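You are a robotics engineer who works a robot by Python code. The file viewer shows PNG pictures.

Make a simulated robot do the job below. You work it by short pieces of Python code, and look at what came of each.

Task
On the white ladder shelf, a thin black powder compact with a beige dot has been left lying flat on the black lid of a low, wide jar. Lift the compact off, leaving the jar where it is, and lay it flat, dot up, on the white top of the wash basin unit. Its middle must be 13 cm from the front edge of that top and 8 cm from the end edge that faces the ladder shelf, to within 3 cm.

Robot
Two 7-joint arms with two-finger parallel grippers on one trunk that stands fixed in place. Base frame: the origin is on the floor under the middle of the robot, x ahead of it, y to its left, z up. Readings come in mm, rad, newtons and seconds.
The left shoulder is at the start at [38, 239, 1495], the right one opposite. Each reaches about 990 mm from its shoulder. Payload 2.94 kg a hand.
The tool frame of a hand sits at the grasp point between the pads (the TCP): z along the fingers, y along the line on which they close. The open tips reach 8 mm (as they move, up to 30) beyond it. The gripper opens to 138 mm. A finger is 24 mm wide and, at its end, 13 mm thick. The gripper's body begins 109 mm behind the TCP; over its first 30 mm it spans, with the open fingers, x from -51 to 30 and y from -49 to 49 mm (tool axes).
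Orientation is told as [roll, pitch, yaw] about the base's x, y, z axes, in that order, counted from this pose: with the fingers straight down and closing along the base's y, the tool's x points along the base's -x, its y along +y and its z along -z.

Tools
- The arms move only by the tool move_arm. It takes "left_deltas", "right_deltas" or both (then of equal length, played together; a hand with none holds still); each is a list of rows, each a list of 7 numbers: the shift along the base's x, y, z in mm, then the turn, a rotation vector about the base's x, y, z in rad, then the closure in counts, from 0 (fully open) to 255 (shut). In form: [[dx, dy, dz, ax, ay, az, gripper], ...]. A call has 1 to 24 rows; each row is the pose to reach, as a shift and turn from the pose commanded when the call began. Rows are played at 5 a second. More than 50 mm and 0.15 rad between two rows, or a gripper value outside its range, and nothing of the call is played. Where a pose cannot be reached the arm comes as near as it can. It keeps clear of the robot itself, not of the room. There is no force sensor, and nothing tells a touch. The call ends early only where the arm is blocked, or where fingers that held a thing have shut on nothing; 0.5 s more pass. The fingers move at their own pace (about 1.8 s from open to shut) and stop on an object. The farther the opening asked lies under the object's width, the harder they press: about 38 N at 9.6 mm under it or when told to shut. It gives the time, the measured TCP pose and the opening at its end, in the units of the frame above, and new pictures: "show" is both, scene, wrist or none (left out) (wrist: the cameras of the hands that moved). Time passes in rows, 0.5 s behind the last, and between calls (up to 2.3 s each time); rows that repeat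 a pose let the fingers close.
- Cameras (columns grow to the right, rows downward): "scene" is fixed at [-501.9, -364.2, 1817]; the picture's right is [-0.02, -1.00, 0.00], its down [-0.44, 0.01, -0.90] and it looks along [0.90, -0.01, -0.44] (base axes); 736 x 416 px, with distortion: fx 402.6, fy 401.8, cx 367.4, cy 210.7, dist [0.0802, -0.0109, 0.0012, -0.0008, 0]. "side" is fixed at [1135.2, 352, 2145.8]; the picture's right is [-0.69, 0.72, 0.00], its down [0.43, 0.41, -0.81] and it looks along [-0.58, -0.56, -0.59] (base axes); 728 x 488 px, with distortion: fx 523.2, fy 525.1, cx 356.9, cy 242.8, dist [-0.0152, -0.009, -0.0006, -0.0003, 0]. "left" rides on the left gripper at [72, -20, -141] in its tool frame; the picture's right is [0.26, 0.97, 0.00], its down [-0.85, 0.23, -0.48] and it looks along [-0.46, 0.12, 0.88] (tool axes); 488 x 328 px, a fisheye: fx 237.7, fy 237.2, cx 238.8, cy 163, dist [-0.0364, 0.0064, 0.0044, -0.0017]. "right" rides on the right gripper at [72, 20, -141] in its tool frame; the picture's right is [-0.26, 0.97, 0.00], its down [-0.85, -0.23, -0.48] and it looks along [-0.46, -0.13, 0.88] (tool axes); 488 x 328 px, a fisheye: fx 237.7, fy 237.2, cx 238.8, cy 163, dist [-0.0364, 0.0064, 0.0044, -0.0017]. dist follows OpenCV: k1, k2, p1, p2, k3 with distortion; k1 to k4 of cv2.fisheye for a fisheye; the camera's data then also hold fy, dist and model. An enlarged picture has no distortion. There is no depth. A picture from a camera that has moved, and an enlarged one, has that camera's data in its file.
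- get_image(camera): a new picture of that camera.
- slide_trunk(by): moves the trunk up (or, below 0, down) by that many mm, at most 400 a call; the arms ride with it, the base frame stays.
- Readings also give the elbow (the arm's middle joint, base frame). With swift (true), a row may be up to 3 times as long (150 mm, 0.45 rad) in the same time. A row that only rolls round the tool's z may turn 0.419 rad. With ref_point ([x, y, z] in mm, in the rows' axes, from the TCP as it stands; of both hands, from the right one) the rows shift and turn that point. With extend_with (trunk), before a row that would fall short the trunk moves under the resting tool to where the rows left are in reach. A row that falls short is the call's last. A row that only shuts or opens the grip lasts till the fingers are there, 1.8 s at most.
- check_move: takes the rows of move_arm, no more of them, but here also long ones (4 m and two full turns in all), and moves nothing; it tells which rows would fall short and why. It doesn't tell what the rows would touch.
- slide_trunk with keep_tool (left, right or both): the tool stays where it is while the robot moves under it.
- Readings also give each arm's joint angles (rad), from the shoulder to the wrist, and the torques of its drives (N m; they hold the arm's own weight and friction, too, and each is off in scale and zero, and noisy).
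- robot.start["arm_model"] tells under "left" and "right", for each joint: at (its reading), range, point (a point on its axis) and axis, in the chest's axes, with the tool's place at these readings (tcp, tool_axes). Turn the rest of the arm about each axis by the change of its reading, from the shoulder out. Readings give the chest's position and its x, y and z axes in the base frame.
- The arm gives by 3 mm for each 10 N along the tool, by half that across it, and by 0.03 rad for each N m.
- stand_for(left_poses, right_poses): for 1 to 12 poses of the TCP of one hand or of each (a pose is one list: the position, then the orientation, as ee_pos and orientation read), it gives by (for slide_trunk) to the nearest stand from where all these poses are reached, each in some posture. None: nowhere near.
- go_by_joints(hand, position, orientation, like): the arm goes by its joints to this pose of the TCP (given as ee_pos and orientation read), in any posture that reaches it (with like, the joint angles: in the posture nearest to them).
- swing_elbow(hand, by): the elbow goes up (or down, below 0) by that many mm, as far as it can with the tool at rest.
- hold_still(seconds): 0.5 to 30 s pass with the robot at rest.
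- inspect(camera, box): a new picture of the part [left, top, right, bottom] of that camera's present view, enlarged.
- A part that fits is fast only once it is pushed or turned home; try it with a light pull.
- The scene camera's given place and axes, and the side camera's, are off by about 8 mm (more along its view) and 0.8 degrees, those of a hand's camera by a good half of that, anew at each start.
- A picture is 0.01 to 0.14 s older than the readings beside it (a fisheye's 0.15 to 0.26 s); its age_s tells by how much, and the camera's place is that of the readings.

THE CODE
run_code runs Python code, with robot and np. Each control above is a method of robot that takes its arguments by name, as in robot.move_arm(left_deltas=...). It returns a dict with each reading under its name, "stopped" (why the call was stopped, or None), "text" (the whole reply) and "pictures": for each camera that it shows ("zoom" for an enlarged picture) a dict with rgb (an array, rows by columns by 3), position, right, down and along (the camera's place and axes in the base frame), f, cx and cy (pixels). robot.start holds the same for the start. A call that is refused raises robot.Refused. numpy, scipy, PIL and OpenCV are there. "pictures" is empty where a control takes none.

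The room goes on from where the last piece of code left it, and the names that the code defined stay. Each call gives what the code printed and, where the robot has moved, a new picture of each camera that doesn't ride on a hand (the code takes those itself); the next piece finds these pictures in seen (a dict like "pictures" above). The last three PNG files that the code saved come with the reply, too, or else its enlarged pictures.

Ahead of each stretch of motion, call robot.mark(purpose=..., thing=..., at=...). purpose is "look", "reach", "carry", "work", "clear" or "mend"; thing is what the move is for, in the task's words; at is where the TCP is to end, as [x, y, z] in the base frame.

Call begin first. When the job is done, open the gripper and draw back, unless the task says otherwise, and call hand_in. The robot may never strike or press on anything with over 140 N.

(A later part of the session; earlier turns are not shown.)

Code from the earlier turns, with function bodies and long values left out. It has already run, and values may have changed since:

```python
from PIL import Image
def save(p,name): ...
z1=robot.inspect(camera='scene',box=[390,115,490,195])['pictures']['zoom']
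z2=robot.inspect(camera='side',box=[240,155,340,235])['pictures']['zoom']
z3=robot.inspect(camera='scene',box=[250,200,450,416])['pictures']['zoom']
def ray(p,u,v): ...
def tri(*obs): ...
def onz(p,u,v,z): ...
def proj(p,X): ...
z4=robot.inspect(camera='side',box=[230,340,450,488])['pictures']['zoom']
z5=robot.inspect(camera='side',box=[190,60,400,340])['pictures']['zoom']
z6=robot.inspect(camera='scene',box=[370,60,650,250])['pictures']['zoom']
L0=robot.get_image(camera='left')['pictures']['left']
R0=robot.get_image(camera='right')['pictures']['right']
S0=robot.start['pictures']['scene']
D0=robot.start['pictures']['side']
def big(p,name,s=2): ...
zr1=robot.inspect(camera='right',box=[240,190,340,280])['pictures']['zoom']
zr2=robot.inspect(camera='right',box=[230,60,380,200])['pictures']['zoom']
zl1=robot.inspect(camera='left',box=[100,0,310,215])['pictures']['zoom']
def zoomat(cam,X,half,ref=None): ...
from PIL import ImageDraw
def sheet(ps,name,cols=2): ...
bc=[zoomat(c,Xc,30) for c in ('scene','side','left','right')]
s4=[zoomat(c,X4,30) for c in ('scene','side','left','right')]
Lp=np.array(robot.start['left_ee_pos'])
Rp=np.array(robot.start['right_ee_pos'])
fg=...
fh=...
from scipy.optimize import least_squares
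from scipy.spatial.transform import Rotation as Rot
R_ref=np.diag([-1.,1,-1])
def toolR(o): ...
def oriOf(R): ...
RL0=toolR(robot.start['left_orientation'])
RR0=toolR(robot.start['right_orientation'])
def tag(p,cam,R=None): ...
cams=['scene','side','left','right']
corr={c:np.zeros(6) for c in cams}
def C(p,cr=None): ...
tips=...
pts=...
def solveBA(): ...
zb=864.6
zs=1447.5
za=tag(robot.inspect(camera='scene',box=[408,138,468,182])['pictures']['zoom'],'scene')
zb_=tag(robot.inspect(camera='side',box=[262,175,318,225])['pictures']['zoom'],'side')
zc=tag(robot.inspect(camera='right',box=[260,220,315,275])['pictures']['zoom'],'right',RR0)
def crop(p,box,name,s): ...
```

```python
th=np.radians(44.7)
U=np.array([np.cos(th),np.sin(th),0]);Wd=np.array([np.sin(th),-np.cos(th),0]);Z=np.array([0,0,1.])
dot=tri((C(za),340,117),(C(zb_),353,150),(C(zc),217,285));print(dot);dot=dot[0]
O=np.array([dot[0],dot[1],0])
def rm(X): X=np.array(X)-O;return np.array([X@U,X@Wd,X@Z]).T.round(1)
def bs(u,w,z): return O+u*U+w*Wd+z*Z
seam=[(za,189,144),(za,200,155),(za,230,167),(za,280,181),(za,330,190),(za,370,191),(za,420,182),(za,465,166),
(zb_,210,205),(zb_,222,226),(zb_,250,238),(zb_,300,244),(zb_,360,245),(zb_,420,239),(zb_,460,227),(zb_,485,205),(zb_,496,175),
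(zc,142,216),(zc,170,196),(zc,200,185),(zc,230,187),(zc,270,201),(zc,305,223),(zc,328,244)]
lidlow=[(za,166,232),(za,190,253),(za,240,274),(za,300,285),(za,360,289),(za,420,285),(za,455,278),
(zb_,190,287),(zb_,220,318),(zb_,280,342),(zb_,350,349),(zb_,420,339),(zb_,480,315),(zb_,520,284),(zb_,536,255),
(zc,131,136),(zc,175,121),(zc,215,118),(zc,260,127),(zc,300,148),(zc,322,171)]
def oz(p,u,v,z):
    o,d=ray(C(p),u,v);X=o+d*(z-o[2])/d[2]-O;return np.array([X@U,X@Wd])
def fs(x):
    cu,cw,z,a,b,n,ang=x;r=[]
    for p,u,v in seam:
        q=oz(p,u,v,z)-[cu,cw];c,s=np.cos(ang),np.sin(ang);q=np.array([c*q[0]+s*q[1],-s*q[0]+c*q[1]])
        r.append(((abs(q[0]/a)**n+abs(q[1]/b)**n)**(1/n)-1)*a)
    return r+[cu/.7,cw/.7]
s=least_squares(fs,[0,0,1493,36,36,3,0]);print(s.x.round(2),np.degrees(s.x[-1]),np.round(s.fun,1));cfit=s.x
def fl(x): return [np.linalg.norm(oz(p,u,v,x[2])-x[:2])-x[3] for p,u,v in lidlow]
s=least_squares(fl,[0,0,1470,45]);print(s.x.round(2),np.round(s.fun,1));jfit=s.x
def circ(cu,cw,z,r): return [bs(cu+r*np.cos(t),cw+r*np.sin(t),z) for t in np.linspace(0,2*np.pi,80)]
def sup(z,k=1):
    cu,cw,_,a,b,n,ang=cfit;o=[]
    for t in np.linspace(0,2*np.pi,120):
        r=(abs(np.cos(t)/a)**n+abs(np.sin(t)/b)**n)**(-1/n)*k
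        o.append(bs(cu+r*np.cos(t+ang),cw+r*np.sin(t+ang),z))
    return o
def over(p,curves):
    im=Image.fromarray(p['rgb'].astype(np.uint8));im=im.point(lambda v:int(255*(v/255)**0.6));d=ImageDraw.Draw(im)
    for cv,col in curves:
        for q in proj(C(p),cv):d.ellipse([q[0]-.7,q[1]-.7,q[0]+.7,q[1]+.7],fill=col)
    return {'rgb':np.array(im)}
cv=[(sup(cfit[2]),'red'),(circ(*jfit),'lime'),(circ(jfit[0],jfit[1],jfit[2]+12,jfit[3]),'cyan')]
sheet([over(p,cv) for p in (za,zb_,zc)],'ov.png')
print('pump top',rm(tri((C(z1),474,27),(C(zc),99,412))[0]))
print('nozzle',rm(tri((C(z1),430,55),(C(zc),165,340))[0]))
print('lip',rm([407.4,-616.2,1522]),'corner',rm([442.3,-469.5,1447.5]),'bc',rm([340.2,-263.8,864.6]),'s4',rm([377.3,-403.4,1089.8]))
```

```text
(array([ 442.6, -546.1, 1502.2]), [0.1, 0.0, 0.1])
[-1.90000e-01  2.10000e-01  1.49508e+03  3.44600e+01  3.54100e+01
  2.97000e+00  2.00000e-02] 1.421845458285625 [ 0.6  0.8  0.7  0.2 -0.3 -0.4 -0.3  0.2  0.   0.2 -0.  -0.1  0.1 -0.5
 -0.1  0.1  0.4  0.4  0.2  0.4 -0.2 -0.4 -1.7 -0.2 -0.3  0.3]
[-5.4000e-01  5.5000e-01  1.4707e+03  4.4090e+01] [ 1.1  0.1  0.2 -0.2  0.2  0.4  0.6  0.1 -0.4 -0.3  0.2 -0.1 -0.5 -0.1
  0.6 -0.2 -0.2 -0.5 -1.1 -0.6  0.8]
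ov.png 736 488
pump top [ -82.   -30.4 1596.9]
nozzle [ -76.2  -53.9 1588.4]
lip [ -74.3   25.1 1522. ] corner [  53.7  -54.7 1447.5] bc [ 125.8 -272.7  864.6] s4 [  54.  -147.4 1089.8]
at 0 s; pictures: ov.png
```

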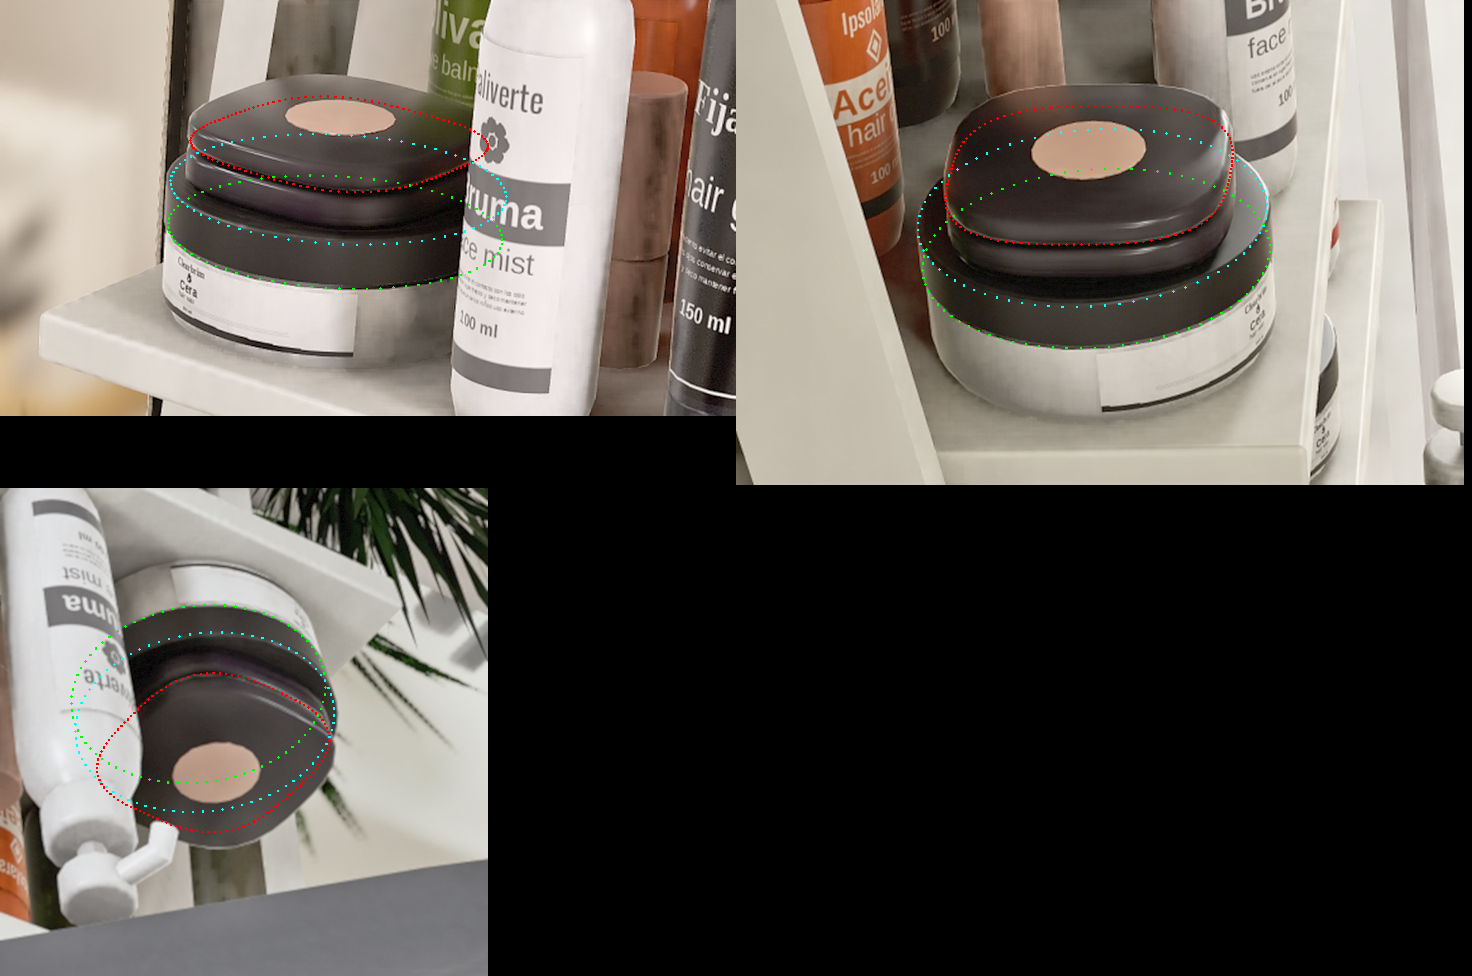

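```python
def onplane(p,u,v,P,n):
    o,d=ray(C(p),u,v);return o+d*((np.array(P)-o)@n)/(d@n)
# finger geometry from the scene picture of the right and left hand
for nm,(u,v) in dict(k2c=(665,565),k2o=(692,565),k1c=(630,710),k1o=(655,710),tipo=(603,805),k2c_=(74,567),k2o_=(45,567),k1c_=(73,714),k1o_=(46,714),tipo_=(53,810)).items():
    print(nm,(onplane(fg[2],u,v,Rp+[-12,0,0],np.array([1.,0,0]))-Rp).round(1))
for nm,(u,v) in dict(piv=(222,30),k2=(117,148),k1=(141,261),piv_=(428,25),k2_=(575,146),k1_=(586,260)).items():
    print(nm,(onplane(fg[0],u,v,Lp+[-12,0,0],np.array([1.,0,0]))-Lp).round(1))
# pump bottle silhouettes
def tang(p,u,v,c):
    o,d=ray(C(p),u,v);o=o-O;o2=np.array([o@U,o@Wd]);d2=np.array([d@U,d@Wd]);d2/=np.linalg.norm(d2);e=c-o2
    return abs(e[0]*d2[1]-e[1]*d2[0])
sil=[(za,473,100),(za,453,350),(za,625,100),(za,601,350),(z2,391,30),(z2,398,160),(z2,485,120),(zc,2,110),(zc,114,100),(zc,138,220),(zc,19,260)]
s=least_squares(lambda x:[tang(p,u,v,x[:2])-x[2] for p,u,v in sil],[-82,-30,19]);print('pump',s.x.round(1),s.fun.round(1))
print('rail',[rm(onplane(z2,u,v,bs(56,0,0),U)) for u,v in[(268,410),(215,240),(140,10)]])
print('top shelf',rm(onplane(z6,155,76,bs(54,0,0),U)),rm(onplane(z6,155,87,bs(54,0,0),U)),rm(onplane(z5,376,152,bs(54,0,0),U)))
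print('basin rim',[rm(onz(C(z4),u,v,864.6)) for u,v in[(300,343),(420,338),(480,380)]])
for a in [(405,72),(368,60),(288,238),(300,211),(318,60)]:
    best=sorted([(tri((C(z4),*a),(C(zl1),*b)),b) for b in [(167,158),(172,170),(171,187),(196,273),(191,279),(148,160),(162,204)]],key=lambda t:t[0][1][0])[:2]
    print(a,[(rm(t[0][0]).tolist(),t[0][1][0],t[1]) for t in best])
def Rtool(pitch_deg,yaw_deg): return toolR([0,-np.radians(90-pitch_deg),np.radians(yaw_deg)])
Rg=Rtool(34,-50);print(Rg.round(2))
Ppre=bs(12,-110,1535)
rv=Rot.from_matrix(Rg@RR0.T).as_rotvec()
r=robot.check_move(right_deltas=[[*(Ppre-Rp),*rv,100],[*(bs(0,-16,1513)-Rp),*rv,100],[*(bs(60,-170,1520)-Rp),*rv,100],[*(bs(205,-220,1200)-Rp),*rv,100],[*(bs(205,-158,892)-Rp),*rv,100]])
print(r)
```

```text
k2c [ -12.  -117.2  -73.9]
k2o [ -12.  -126.   -73.9]
k1c [ -12.  -117.5 -123.1]
k1o [ -12.  -125.9 -123.2]
tipo [ -12.  -116.3 -157.6]
k2c_ [-12.   72.7 -73. ]
k2o_ [-12.   81.9 -72.9]
k1c_ [ -12.    68.5 -122.7]
k1o_ [ -12.    77.5 -122.6]
tipo_ [ -12.    72.2 -157.3]
piv [-12.   37.3 108.3]
k2 [-12.   83.1  68.5]
k1 [-12.   82.4  28.7]
piv_ [-12.  -36.8 109.7]
k2_ [-12.  -84.3  68.3]
k1_ [-12.  -83.2  28.1]
pump [-79.7 -28.1  18.2] [ 0.1 -0.6 -0.6  0.3 -0.5  1.1  0.6  0.1 -0.4  0.2 -0.4]
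rail [array([  56. ,   34.9, 1445.7]), array([  56. ,   47.6, 1524.2]), array([  56. ,   64.6, 1621.7])]
top shelf [  54.   -45.2 1634.8] [  54.   -44.4 1623.1] [  54.   -44.7 1641.5]
basin rim [array([278. , -59.4, 864.6]), array([ 275.2, -160. ,  864.6]), array([ 314.6, -208.5,  864.6])]
(405, 72) [([213.0, -150.6, 1122.7], 0.1, (172, 170)), ([193.5, -149.3, 1101.7], 1.3, (167, 158))]
(368, 60) [([180.5, -120.7, 1101.0], 0.1, (148, 160)), ([248.5, -124.6, 1175.2], 1.6, (162, 204))]
(288, 238) [([354.1, -65.4, 1108.6], 0.1, (191, 279)), ([186.6, -49.0, 878.6], 3.7, (171, 187))]
(300, 211) [([353.2, -76.2, 1136.8], 1.3, (191, 279)), ([193.8, -63.0, 924.1], 5.0, (171, 187))]
(318, 60) [([166.1, -93.9, 1072.4], 17.2, (148, 160)), ([238.5, -100.0, 1152.6], 17.7, (162, 204))]
[[-0.36  0.77  0.53]
 [ 0.43  0.64 -0.64]
 [-0.83  0.   -0.56]]
{'stopped': None, 'text': 'right hand would fall short: row 1, 2, 3, 4, 5 (row 1: joint 4, 6 at its end (1 is at the shoulder); short by 112.0 mm and 0.349 rad; another posture of the arm reaches the last pose; with extend_with the robot looks for a place from which the rows are in reach)', 'right hand would fall short': 'row 1, 2, 3, 4, 5 (row 1: joint 4, 6 at its end (1 is at the shoulder); short by 112.0 mm and 0.349 rad; another posture of the arm reaches the last pose; with extend_with the robot looks for a place from which the rows are in reach)', 'pictures': {}}
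at 0 s; pictures: scene, side
```

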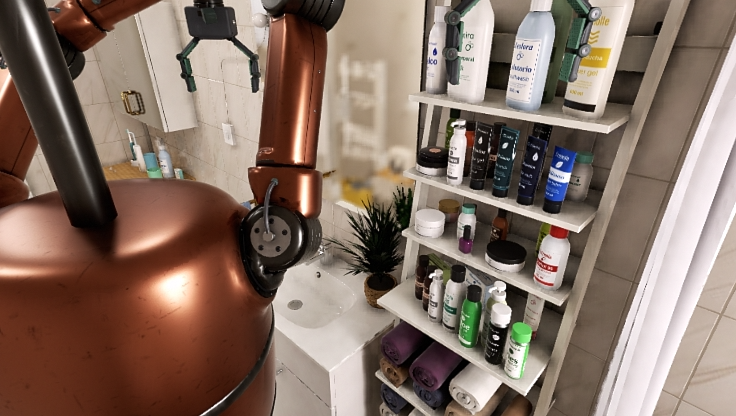

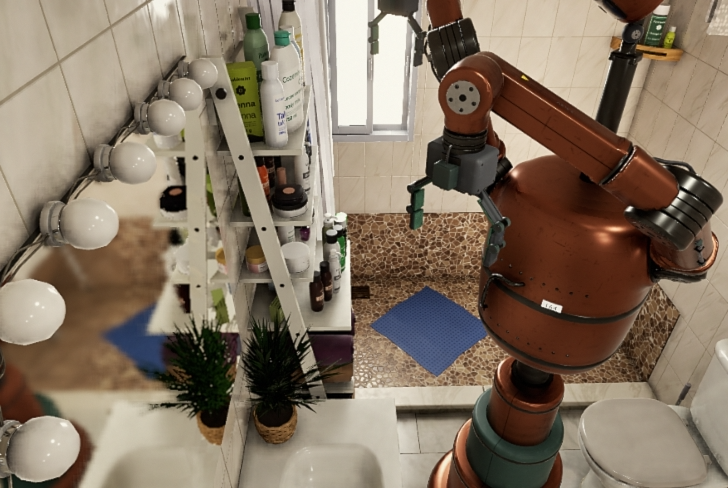

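```python
def ext(op):
    return np.sqrt(62.1**2-(46.7-(138-op)/2)**2)-41
def finger_pts(op):
    tipz=8.5+ext(op);P=[]
    for sg in(-1,1):
        prof=[(0,0),(0,13),(10,14),(20,14),(28,15),(30,0),(70,0),(57,21)]
        prof+=[(37+8.7*np.cos(t),14+8.7*np.sin(t)) for t in np.linspace(0,np.pi,9)]
        prof+=[(77+9.7*np.cos(t),14.7+9.7*np.sin(t)) for t in np.linspace(0,np.pi,9)]
        for s_,l in prof:
            for x in(-12,-6,0,6,12):P.append([x,sg*(op/2+l),tipz-s_])
    return np.array(P)
def graspP(pitch,yaw,cen,zlid,hc=3,gap=2.5,op=73):
    R=Rtool(pitch,yaw);h=np.array([np.cos(np.radians(yaw)),np.sin(np.radians(yaw)),0])
    corner=np.array([cen[0],cen[1],zlid+gap])+hc*h
    return corner-R@np.array([12,0,8.5+ext(op)]),R
for pitch in(26,30,34):
  for yaw in(-58,-62,-66,-70):
    P,R=graspP(pitch,yaw,dot,1483.5)
    F=rm(P+finger_pts(84)@R.T)
    print(pitch,yaw,P.round(1),'pump',(np.hypot(F[:,0]+79.7,F[:,1]+28.1)-18.2).min().round(1),'lip',(np.hypot(F[:,0]+74.3,F[:,1]-25.1)-10.5).min().round(1))
Pg,Rg=graspP(30,-65,dot,1483.5)
hg=np.array([np.cos(np.radians(-65)),np.sin(np.radians(-65)),0])
T=np.array([340.2,-263.8,864.6])+80*U+130*Wd;print('T',T,rm(T))
rv=Rot.from_matrix(Rg@RL0.T).as_rotvec()
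for yp in(-65,-45,-30):
    Pp,Rpl=graspP(30,yp,T,864.6);rv2=Rot.from_matrix(Rpl@RL0.T).as_rotvec()
    rows=[[*(Pg-110*hg+15*Z-Lp),*rv,100],[*(Pg-Lp),*rv,100],[*(Pg-130*hg+15*Z-Lp),*rv,100],[*(bs(205,-250,1200)-Lp),*rv2,100],[*(bs(205,-230,1000)-Lp),*rv2,100],[*(Pp-Lp),*rv2,100]]
    print(yp,robot.check_move(left_deltas=rows)['text'])
    print(robot.stand_for(left_poses=[[*Pg,*oriOf(Rg)],[*Pp,*oriOf(Rpl)]])['text'])
```

```text
26 -58 [ 433.7 -531.8 1509. ] pump 3.3 lip 20.6
26 -62 [ 434.7 -531.2 1509. ] pump 6.6 lip 23.9
26 -66 [ 435.7 -530.7 1509. ] pump 10.2 lip 27.6
26 -70 [ 436.8 -530.3 1509. ] pump 10.3 lip 31.3
30 -58 [ 434.5 -533.2 1510.4] pump 2.4 lip 19.2
30 -62 [ 435.5 -532.7 1510.4] pump 5.2 lip 22.5
30 -66 [ 436.4 -532.2 1510.4] pump 8.7 lip 26.0
30 -70 [ 437.4 -531.8 1510.4] pump 10.0 lip 29.8
34 -58 [ 435.5 -534.7 1511.6] pump 1.8 lip 17.8
34 -62 [ 436.3 -534.2 1511.6] pump 4.0 lip 21.1
34 -66 [ 437.1 -533.8 1511.6] pump 7.0 lip 24.6
34 -70 [ 438.  -533.4 1511.6] pump 10.0 lip 28.2
T [ 488.50526928 -299.93235538  864.6       ] [ 205.8 -142.7  864.6]
-65 every row is in reach
by: -100.0
-45 every row is in reach
by: -100.0
-30 every row is in reach
by: -100.0
at 0 s; pictures: scene, side
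```

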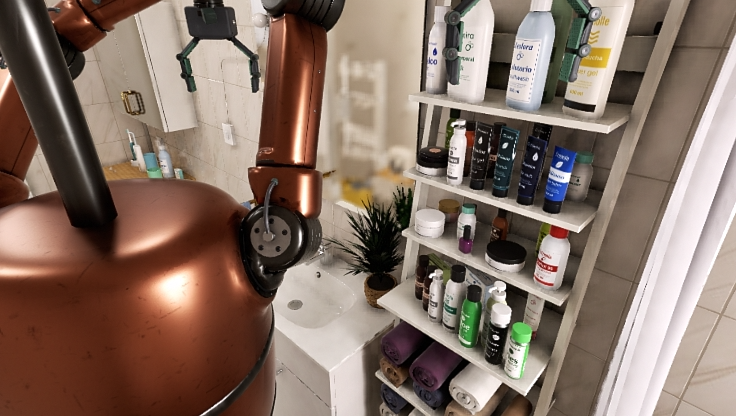

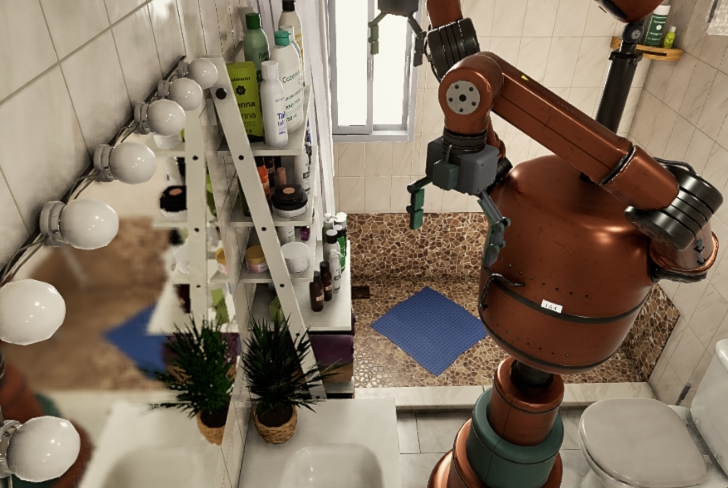

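```python
PITCH,YAW=30,-66
Pg,Rg=graspP(PITCH,YAW,dot,1483.5)
hg=np.array([np.cos(np.radians(YAW)),np.sin(np.radians(YAW)),0])
cmdP=Lp.copy();cmdR=RL0.copy()
def ease(n):
    t=np.arange(1,n+1)/n;return 3*t**2-2*t**3
def line(P,R,g0,g1,n):
    rv=Rot.from_matrix(R@cmdR.T).as_rotvec()
    return [[*map(float,(P-cmdP)*s),*map(float,rv*s),int(round(g0+(g1-g0)*min(1,s*1.3)))] for s in ease(n)]
Ppre=Pg-85*hg+8*Z
rows=line(Ppre,Rg,96,96,17)
print(robot.check_move(left_deltas=rows)['text'])
robot.mark(purpose='reach',thing='powder compact',at=[float(v) for v in Pg])
r=robot.move_arm(left_deltas=rows,show='wrist');print(r['text'])
cmdP=Ppre.copy();cmdR=Rg.copy()
print(Ppre,oriOf(Rg))
P1=np.array(r['left_ee_pos']);R1=toolR(r['left_orientation'])
L1=tag(robot.get_image(camera='left')['pictures']['left'],'left',R1);big(L1,'L1.png')
```

```text
every row is in reach
clock: 4.0
left_ee_pos: [401.7, -453.9, 1518.5]
left_orientation: [0.0, -1.044, -1.147]
left_grip_width: 85.4
left_joint angles: [2.11, 0.166, -1.367, 1.646, 1.009, -0.726, 1.292]
left_joint torques: [25.15, 11.24, 9.69, -3.78, -1.02, 0.38, 0.18]
left_elbow: [353.1, 105.3, 1652.2]
right_ee_pos: [37.7, -559.3, 1737.5]
right_orientation: [0.0, 0.0, 0.0]
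right_grip_width: 138.1
right_joint angles: [2.628, 0.611, 0.909, 1.51, 0.393, 1.943, 0.838]
right_joint torques: [5.01, -8.09, -4.42, -7.67, 1.16, -0.1, -0.06]
right_elbow: [187.7, -276.4, 1842.9]
left joints allow a turn about the tool's z of: [6.283, -2.443]
trunk travel left (down, up): [-632.0, 102.0]
chest position: [0.8, -0.1, 1461.9]
chest axes: [[1.0, 0.0, -0.0025], [0.0, 1.0, 0.0003], [0.0025, -0.0003, 1.0]]
[ 401.84113455 -454.55408933 1518.36965174] [ 0.         -1.04719755 -1.15191731]
at 4 s; pictures: scene, side, L1.png
```

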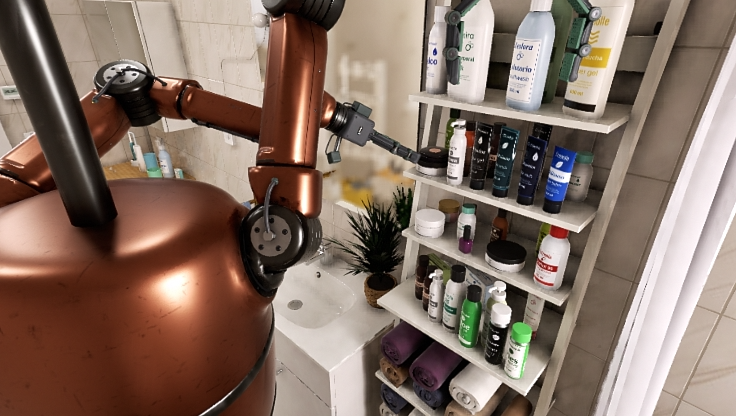

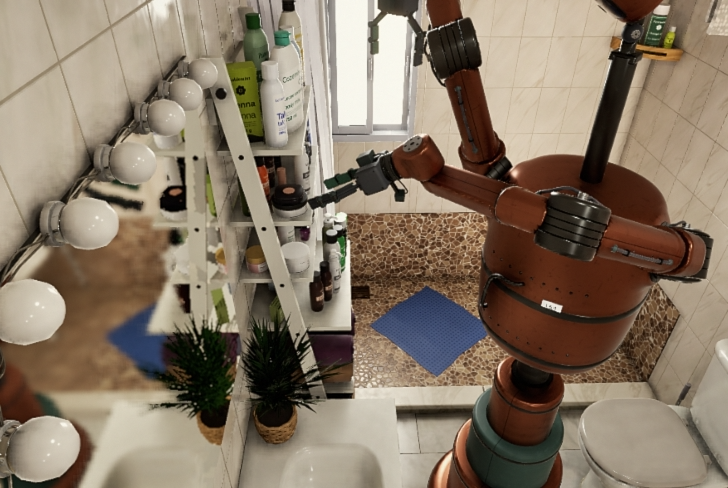

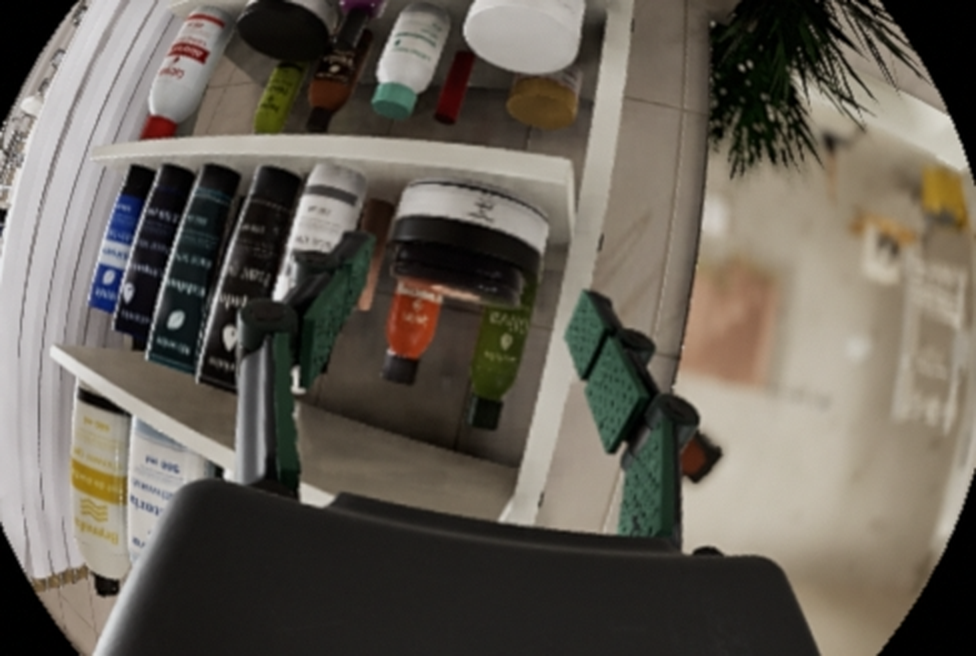

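```python
a1=tag(robot.inspect(camera='left',box=[165,70,315,205])['pictures']['zoom'],'left',R1)
a2=tag(robot.inspect(camera='scene',box=[385,130,465,182])['pictures']['zoom'],'scene')
a3=tag(robot.inspect(camera='side',box=[265,165,350,225])['pictures']['zoom'],'side')
a4=tag(robot.inspect(camera='left',box=[185,75,290,165])['pictures']['zoom'],'left',R1)
def padcurve(P,R,op):
    tz=8.5+ext(op);o=[]
    for sg in(-1,1):
        o+=[[x,sg*op/2,tz] for x in np.linspace(-12,12,13)]
        o+=[[x,sg*op/2,tz-s] for x in(-12,12) for s in np.linspace(0,34,18)]
    return P+np.array(o)@R.T
cv=[(sup(cfit[2]),'red'),(circ(*jfit),'lime'),(circ(jfit[0],jfit[1],1483.5,jfit[3]),'cyan'),(padcurve(P1,R1,85.4),'yellow')]
o1=over(a1,cv);big(o1,'o1.png');big(over(a4,cv),'o4.png')
sheet([over(p,cv) for p in (a2,a3)],'ov.png')
```

```text
ov.png 736 485
at 4 s; pictures: o1.png, o4.png, ov.png
```

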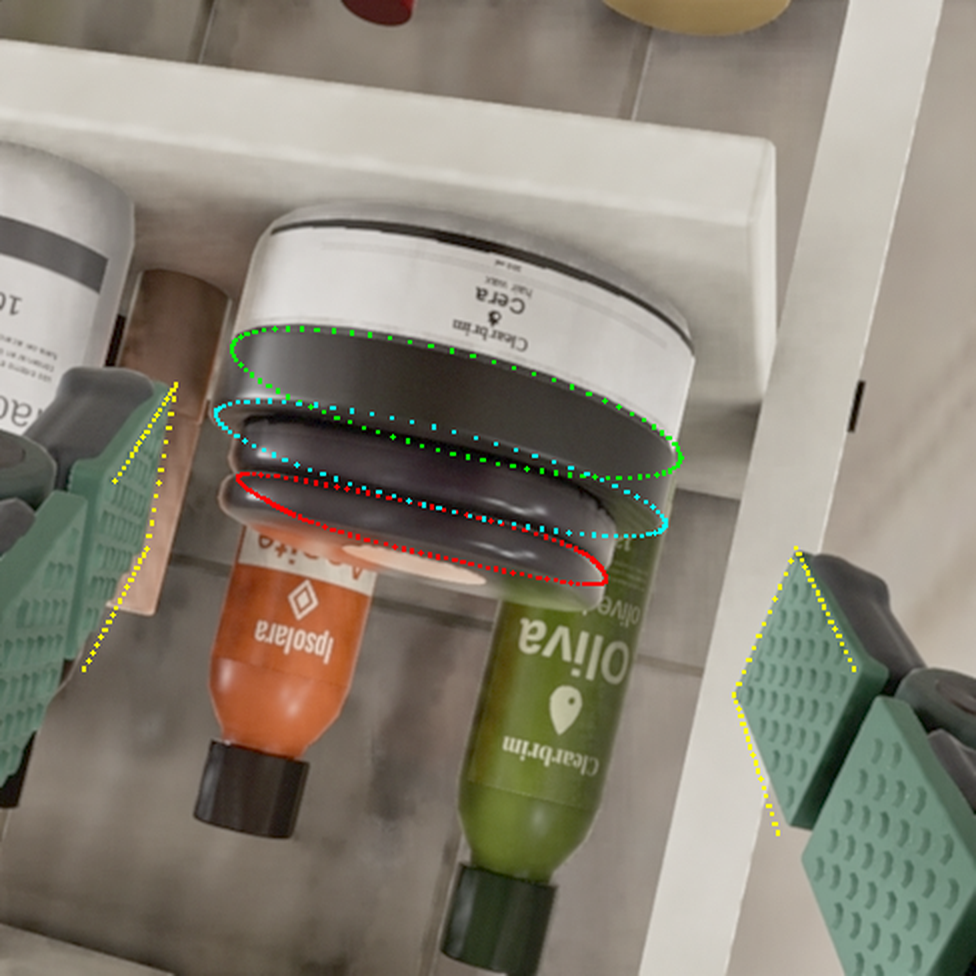

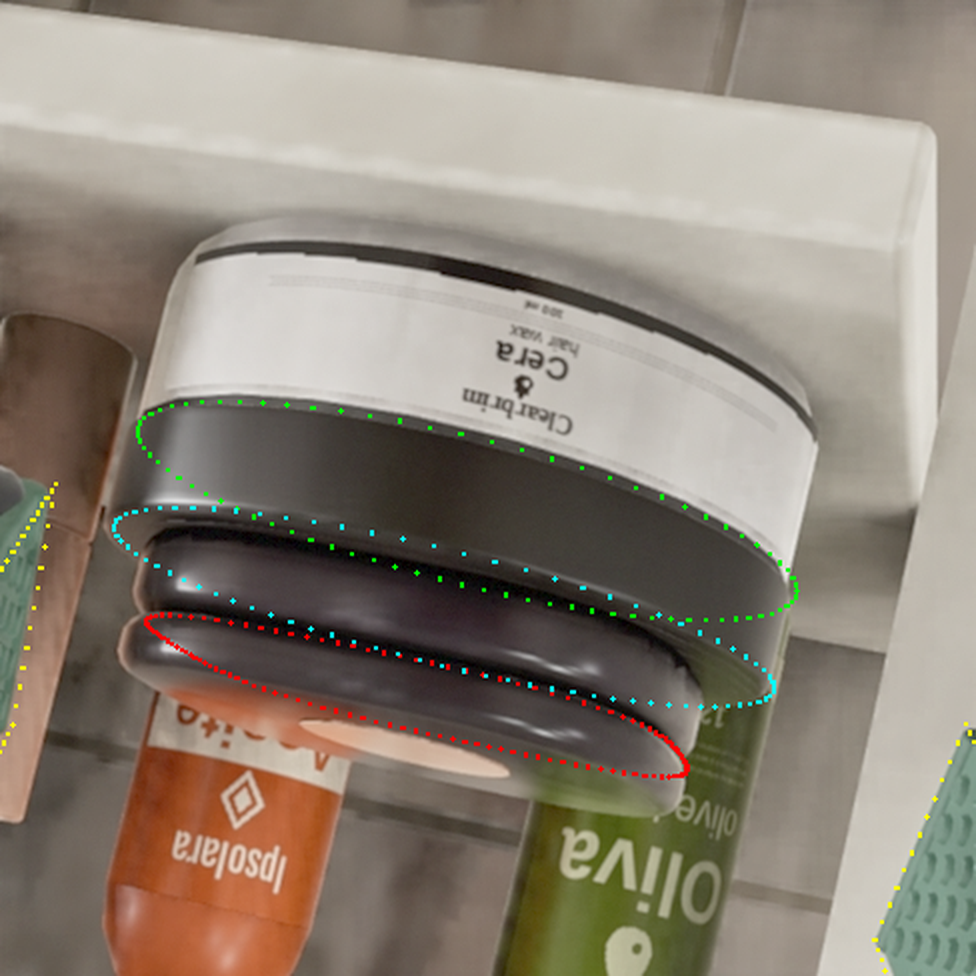

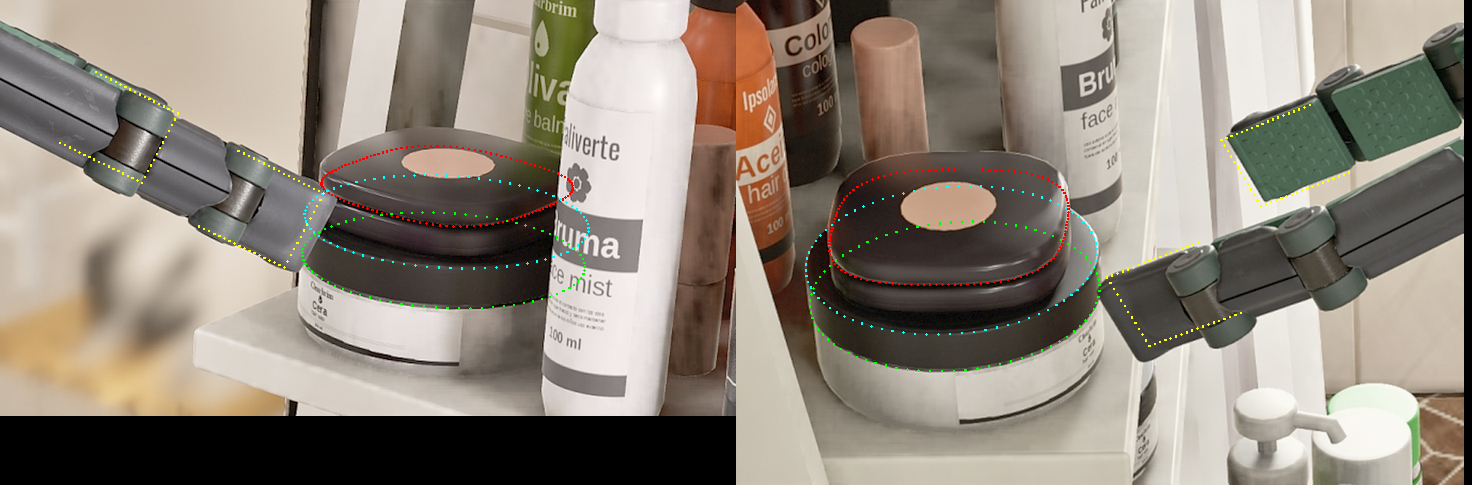

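```python
yg=Rg[:,1]
for nm,(u,v),h in [('left',(118,655),-8),('left low',(134,600),-8),('right',(700,700),8),('right up',(690,785),8),('dot',(404,748),0),('lidL',(105,525),0),('lidR',(773,693),0)]:
    X=onplane(a4,u/2,v/2,dot+h*hg,hg);print(nm,((X-dot)@yg).round(1),X[2].round(1))
tz=8.5+ext(85.4)
for nm,(u,v) in [('padL',(168,384)),('padR',(800,551)),('padR2',(737,694))]:
    X=onplane(a1,u/2,v/2,P1+tz*R1[:,2],R1[:,2]);print(nm,((X-dot)@yg).round(1),X[2].round(1),(R1.T@(X-P1)).round(1))
c1=tag(robot.inspect(camera='scene',box=[310,90,430,175])['pictures']['zoom'],'scene')
c2=tag(robot.inspect(camera='side',box=[330,125,455,215])['pictures']['zoom'],'side')
```

```text
left -39.4 1500.0
left low -39.2 1492.8
right 37.0 1484.4
right up 38.4 1496.1
dot -1.5 1501.7
lidL -45.6 1483.3
lidR 44.8 1482.3
padL -43.5 1495.2 [ 11.8 -43.8  26.2]
padR 43.6 1495.2 [11.8 43.3 26.2]
padR2 43.3 1515.5 [-11.7  43.   26.2]
at 4 s; pictures: 049_zoom.png, 050_zoom.png
```

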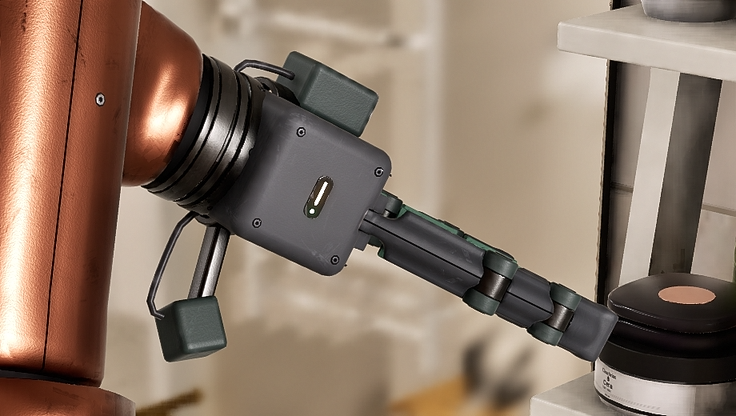

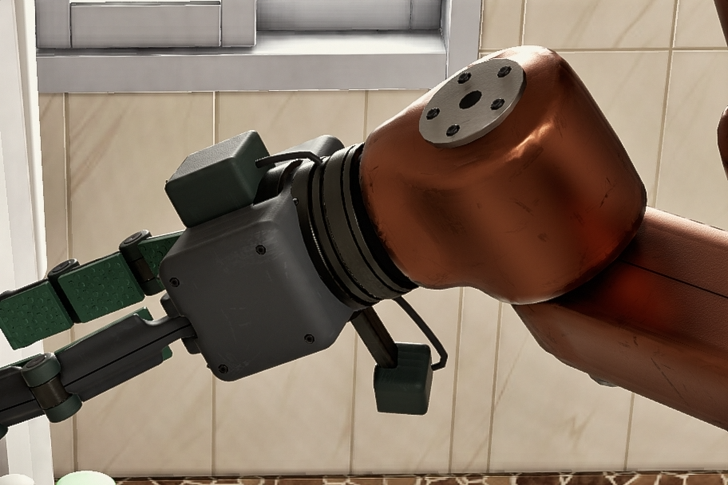

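```python
Pg2=Pg+2*hg-0.8*yg-0.5*Z
robot.mark(purpose='reach',thing='powder compact',at=[float(v) for v in Pg2])
r=robot.move_arm(left_deltas=line(Pg2,Rg,96,96,8));print(r['text'][:200]);cmdP=Pg2.copy();print(Pg2)
P2=np.array(r['left_ee_pos']);R2=toolR(r['left_orientation'])
a1=tag(robot.inspect(camera='left',box=[145,60,325,225])['pictures']['zoom'],'left',R2)
a2=tag(robot.inspect(camera='scene',box=[395,130,475,182])['pictures']['zoom'],'scene')
a3=tag(robot.inspect(camera='side',box=[255,165,340,225])['pictures']['zoom'],'side')
big(over(a1,[]),'o1.png');sheet([over(p,[]) for p in (a2,a3)],'ov.png')
```

```text
clock: 6.1
left_ee_pos: [437.3, -533.4, 1509.6]
left_orientation: [-0.002, -1.044, -1.146]
left_grip_width: 85.9
left_joint angles: [2.159, -0.059, -1.382, 1.243, 1.196, -0.62, 1.063]
left_joint torqu
[ 436.49638613 -534.35793346 1509.86965174]
ov.png 736 485
at 6 s; pictures: scene, side, o1.png, ov.png
```

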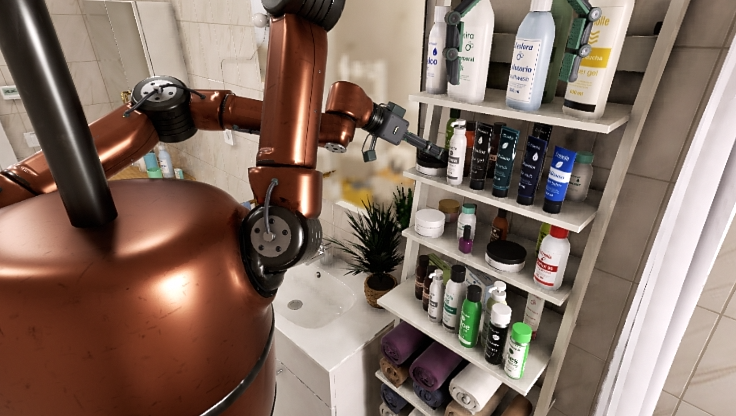

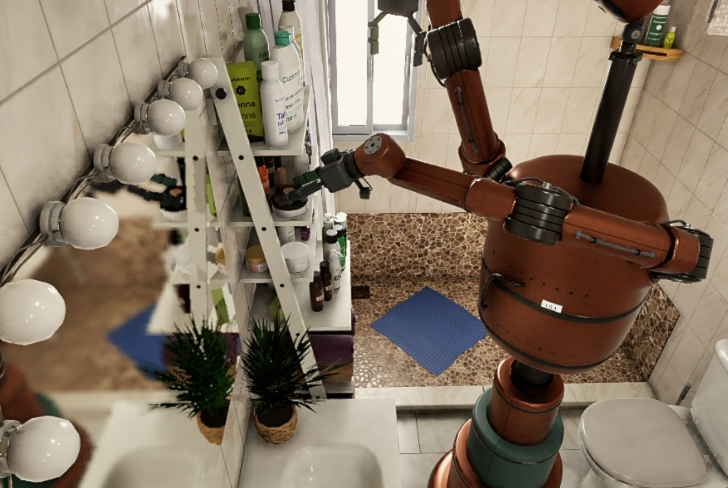

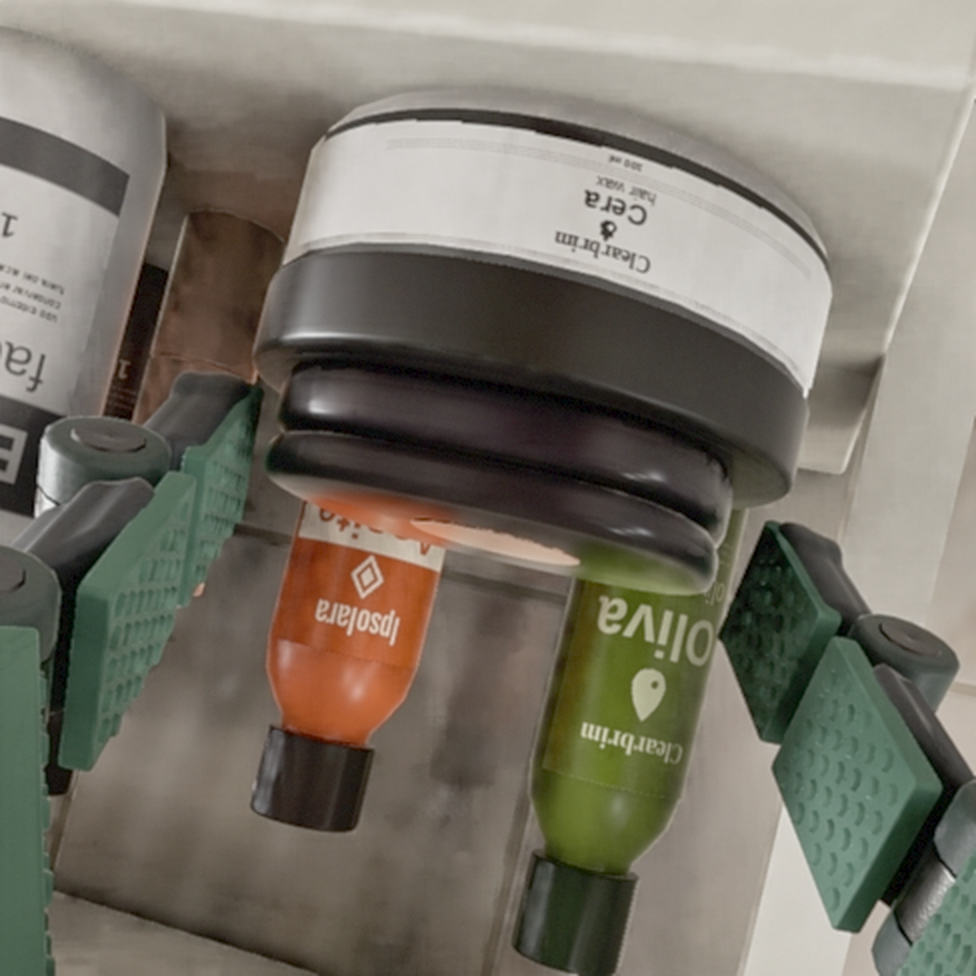

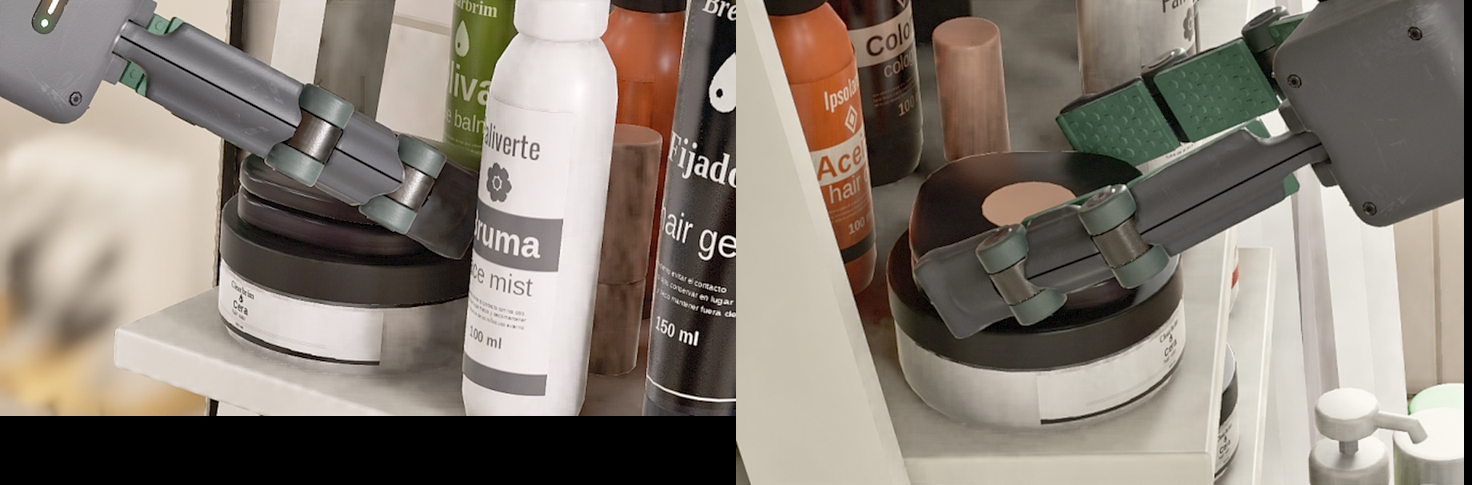

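```python
G=131
r=robot.move_arm(left_deltas=[[0,0,0,0,0,0,G]]);print(r['text'][:200])
P3=np.array(r['left_ee_pos']);R3=toolR(r['left_orientation'])
a1=tag(robot.inspect(camera='left',box=[145,60,325,225])['pictures']['zoom'],'left',R3)
a2=tag(robot.inspect(camera='scene',box=[395,130,475,182])['pictures']['zoom'],'scene')
a3=tag(robot.inspect(camera='side',box=[255,165,340,225])['pictures']['zoom'],'side')
big(over(a1,[]),'o1.png');sheet([over(p,[]) for p in (a2,a3)],'ov.png');held0=a1
```

```text
clock: 7.0
left_ee_pos: [437.4, -533.1, 1510.2]
left_orientation: [-0.005, -1.043, -1.148]
left_grip_width: 76.4
left_joint angles: [2.159, -0.061, -1.382, 1.239, 1.197, -0.62, 1.061]
left_joint torqu
ov.png 736 485
at 7 s; pictures: scene, side, o1.png, ov.png
```

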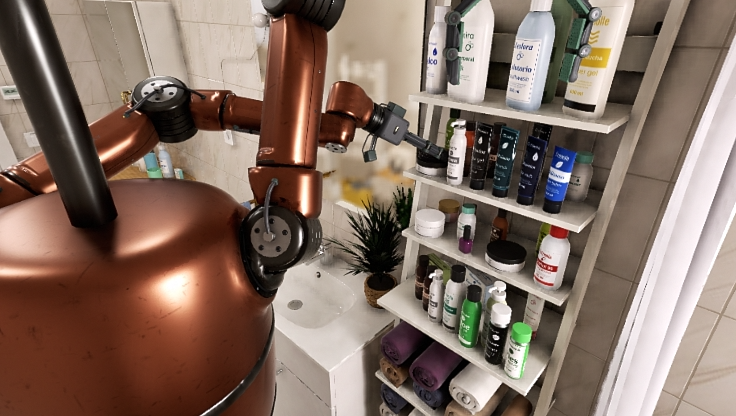

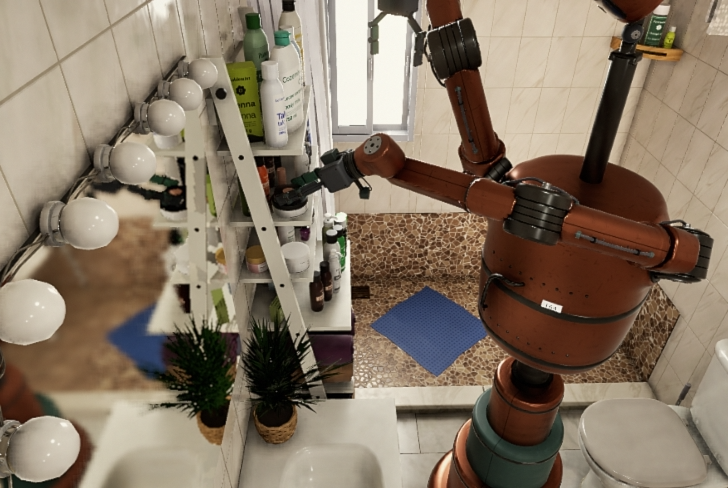

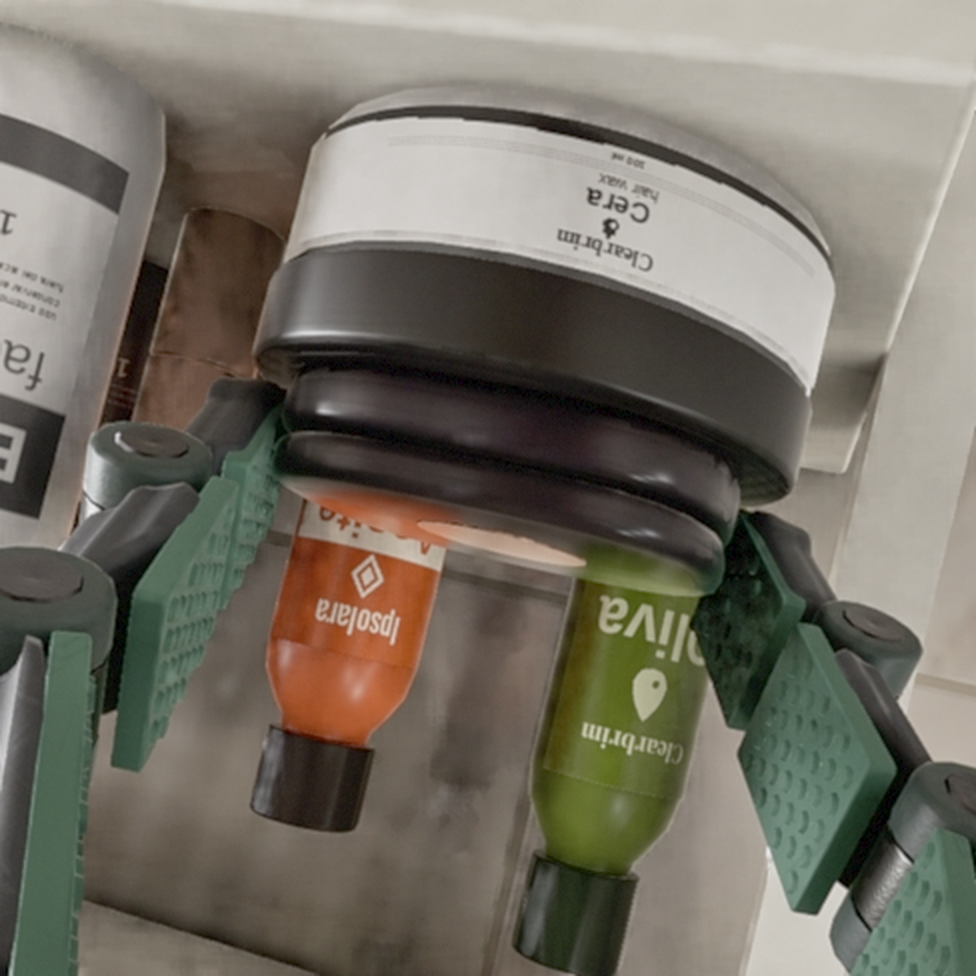

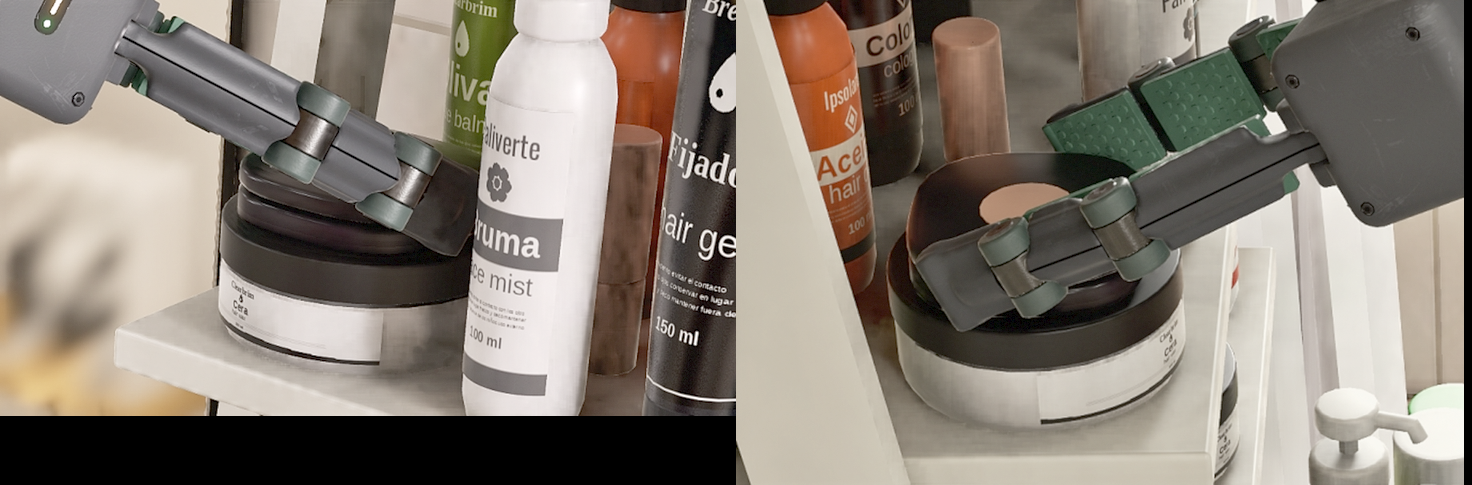

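```python
off=R3.T@(np.array([dot[0],dot[1],1483.5])-P3)  # underside centre of the compact, tool frame
YP=-50
Rpl=Rtool(PITCH,YP);Ppl=T-Rpl@off;print(off,Ppl)
robot.mark(purpose='carry',thing='powder compact',at=[float(v) for v in Ppl])
Pl=cmdP+16*Z-3*hg
r=robot.move_arm(left_deltas=line(Pl,Rg,G,G,4));print(r['text'][:200]);cmdP=Pl.copy()
P4=np.array(r['left_ee_pos']);R4=toolR(r['left_orientation'])
a1=tag(robot.inspect(camera='left',box=[145,60,325,225])['pictures']['zoom'],'left',R4)
a2=tag(robot.inspect(camera='scene',box=[395,130,475,182])['pictures']['zoom'],'scene')
a3=tag(robot.inspect(camera='side',box=[255,165,340,225])['pictures']['zoom'],'side')
big(over(a1,[]),'o1.png');sheet([over(p,[]) for p in (a2,a3)],'ov.png')
```

```text
[16.02139191 -0.46427523 25.53486734] [ 479.79559604 -288.83028698  891.24236606]
clock: 8.3
left_ee_pos: [435.2, -530.3, 1524.1]
left_orientation: [-0.003, -1.043, -1.149]
left_grip_width: 76.4
left_joint angles: [2.176, -0.051, -1.361, 1.236, 1.234, -0.635, 1.03]
left_joint torqu
ov.png 736 485
at 8 s; pictures: scene, side, o1.png, ov.png
```

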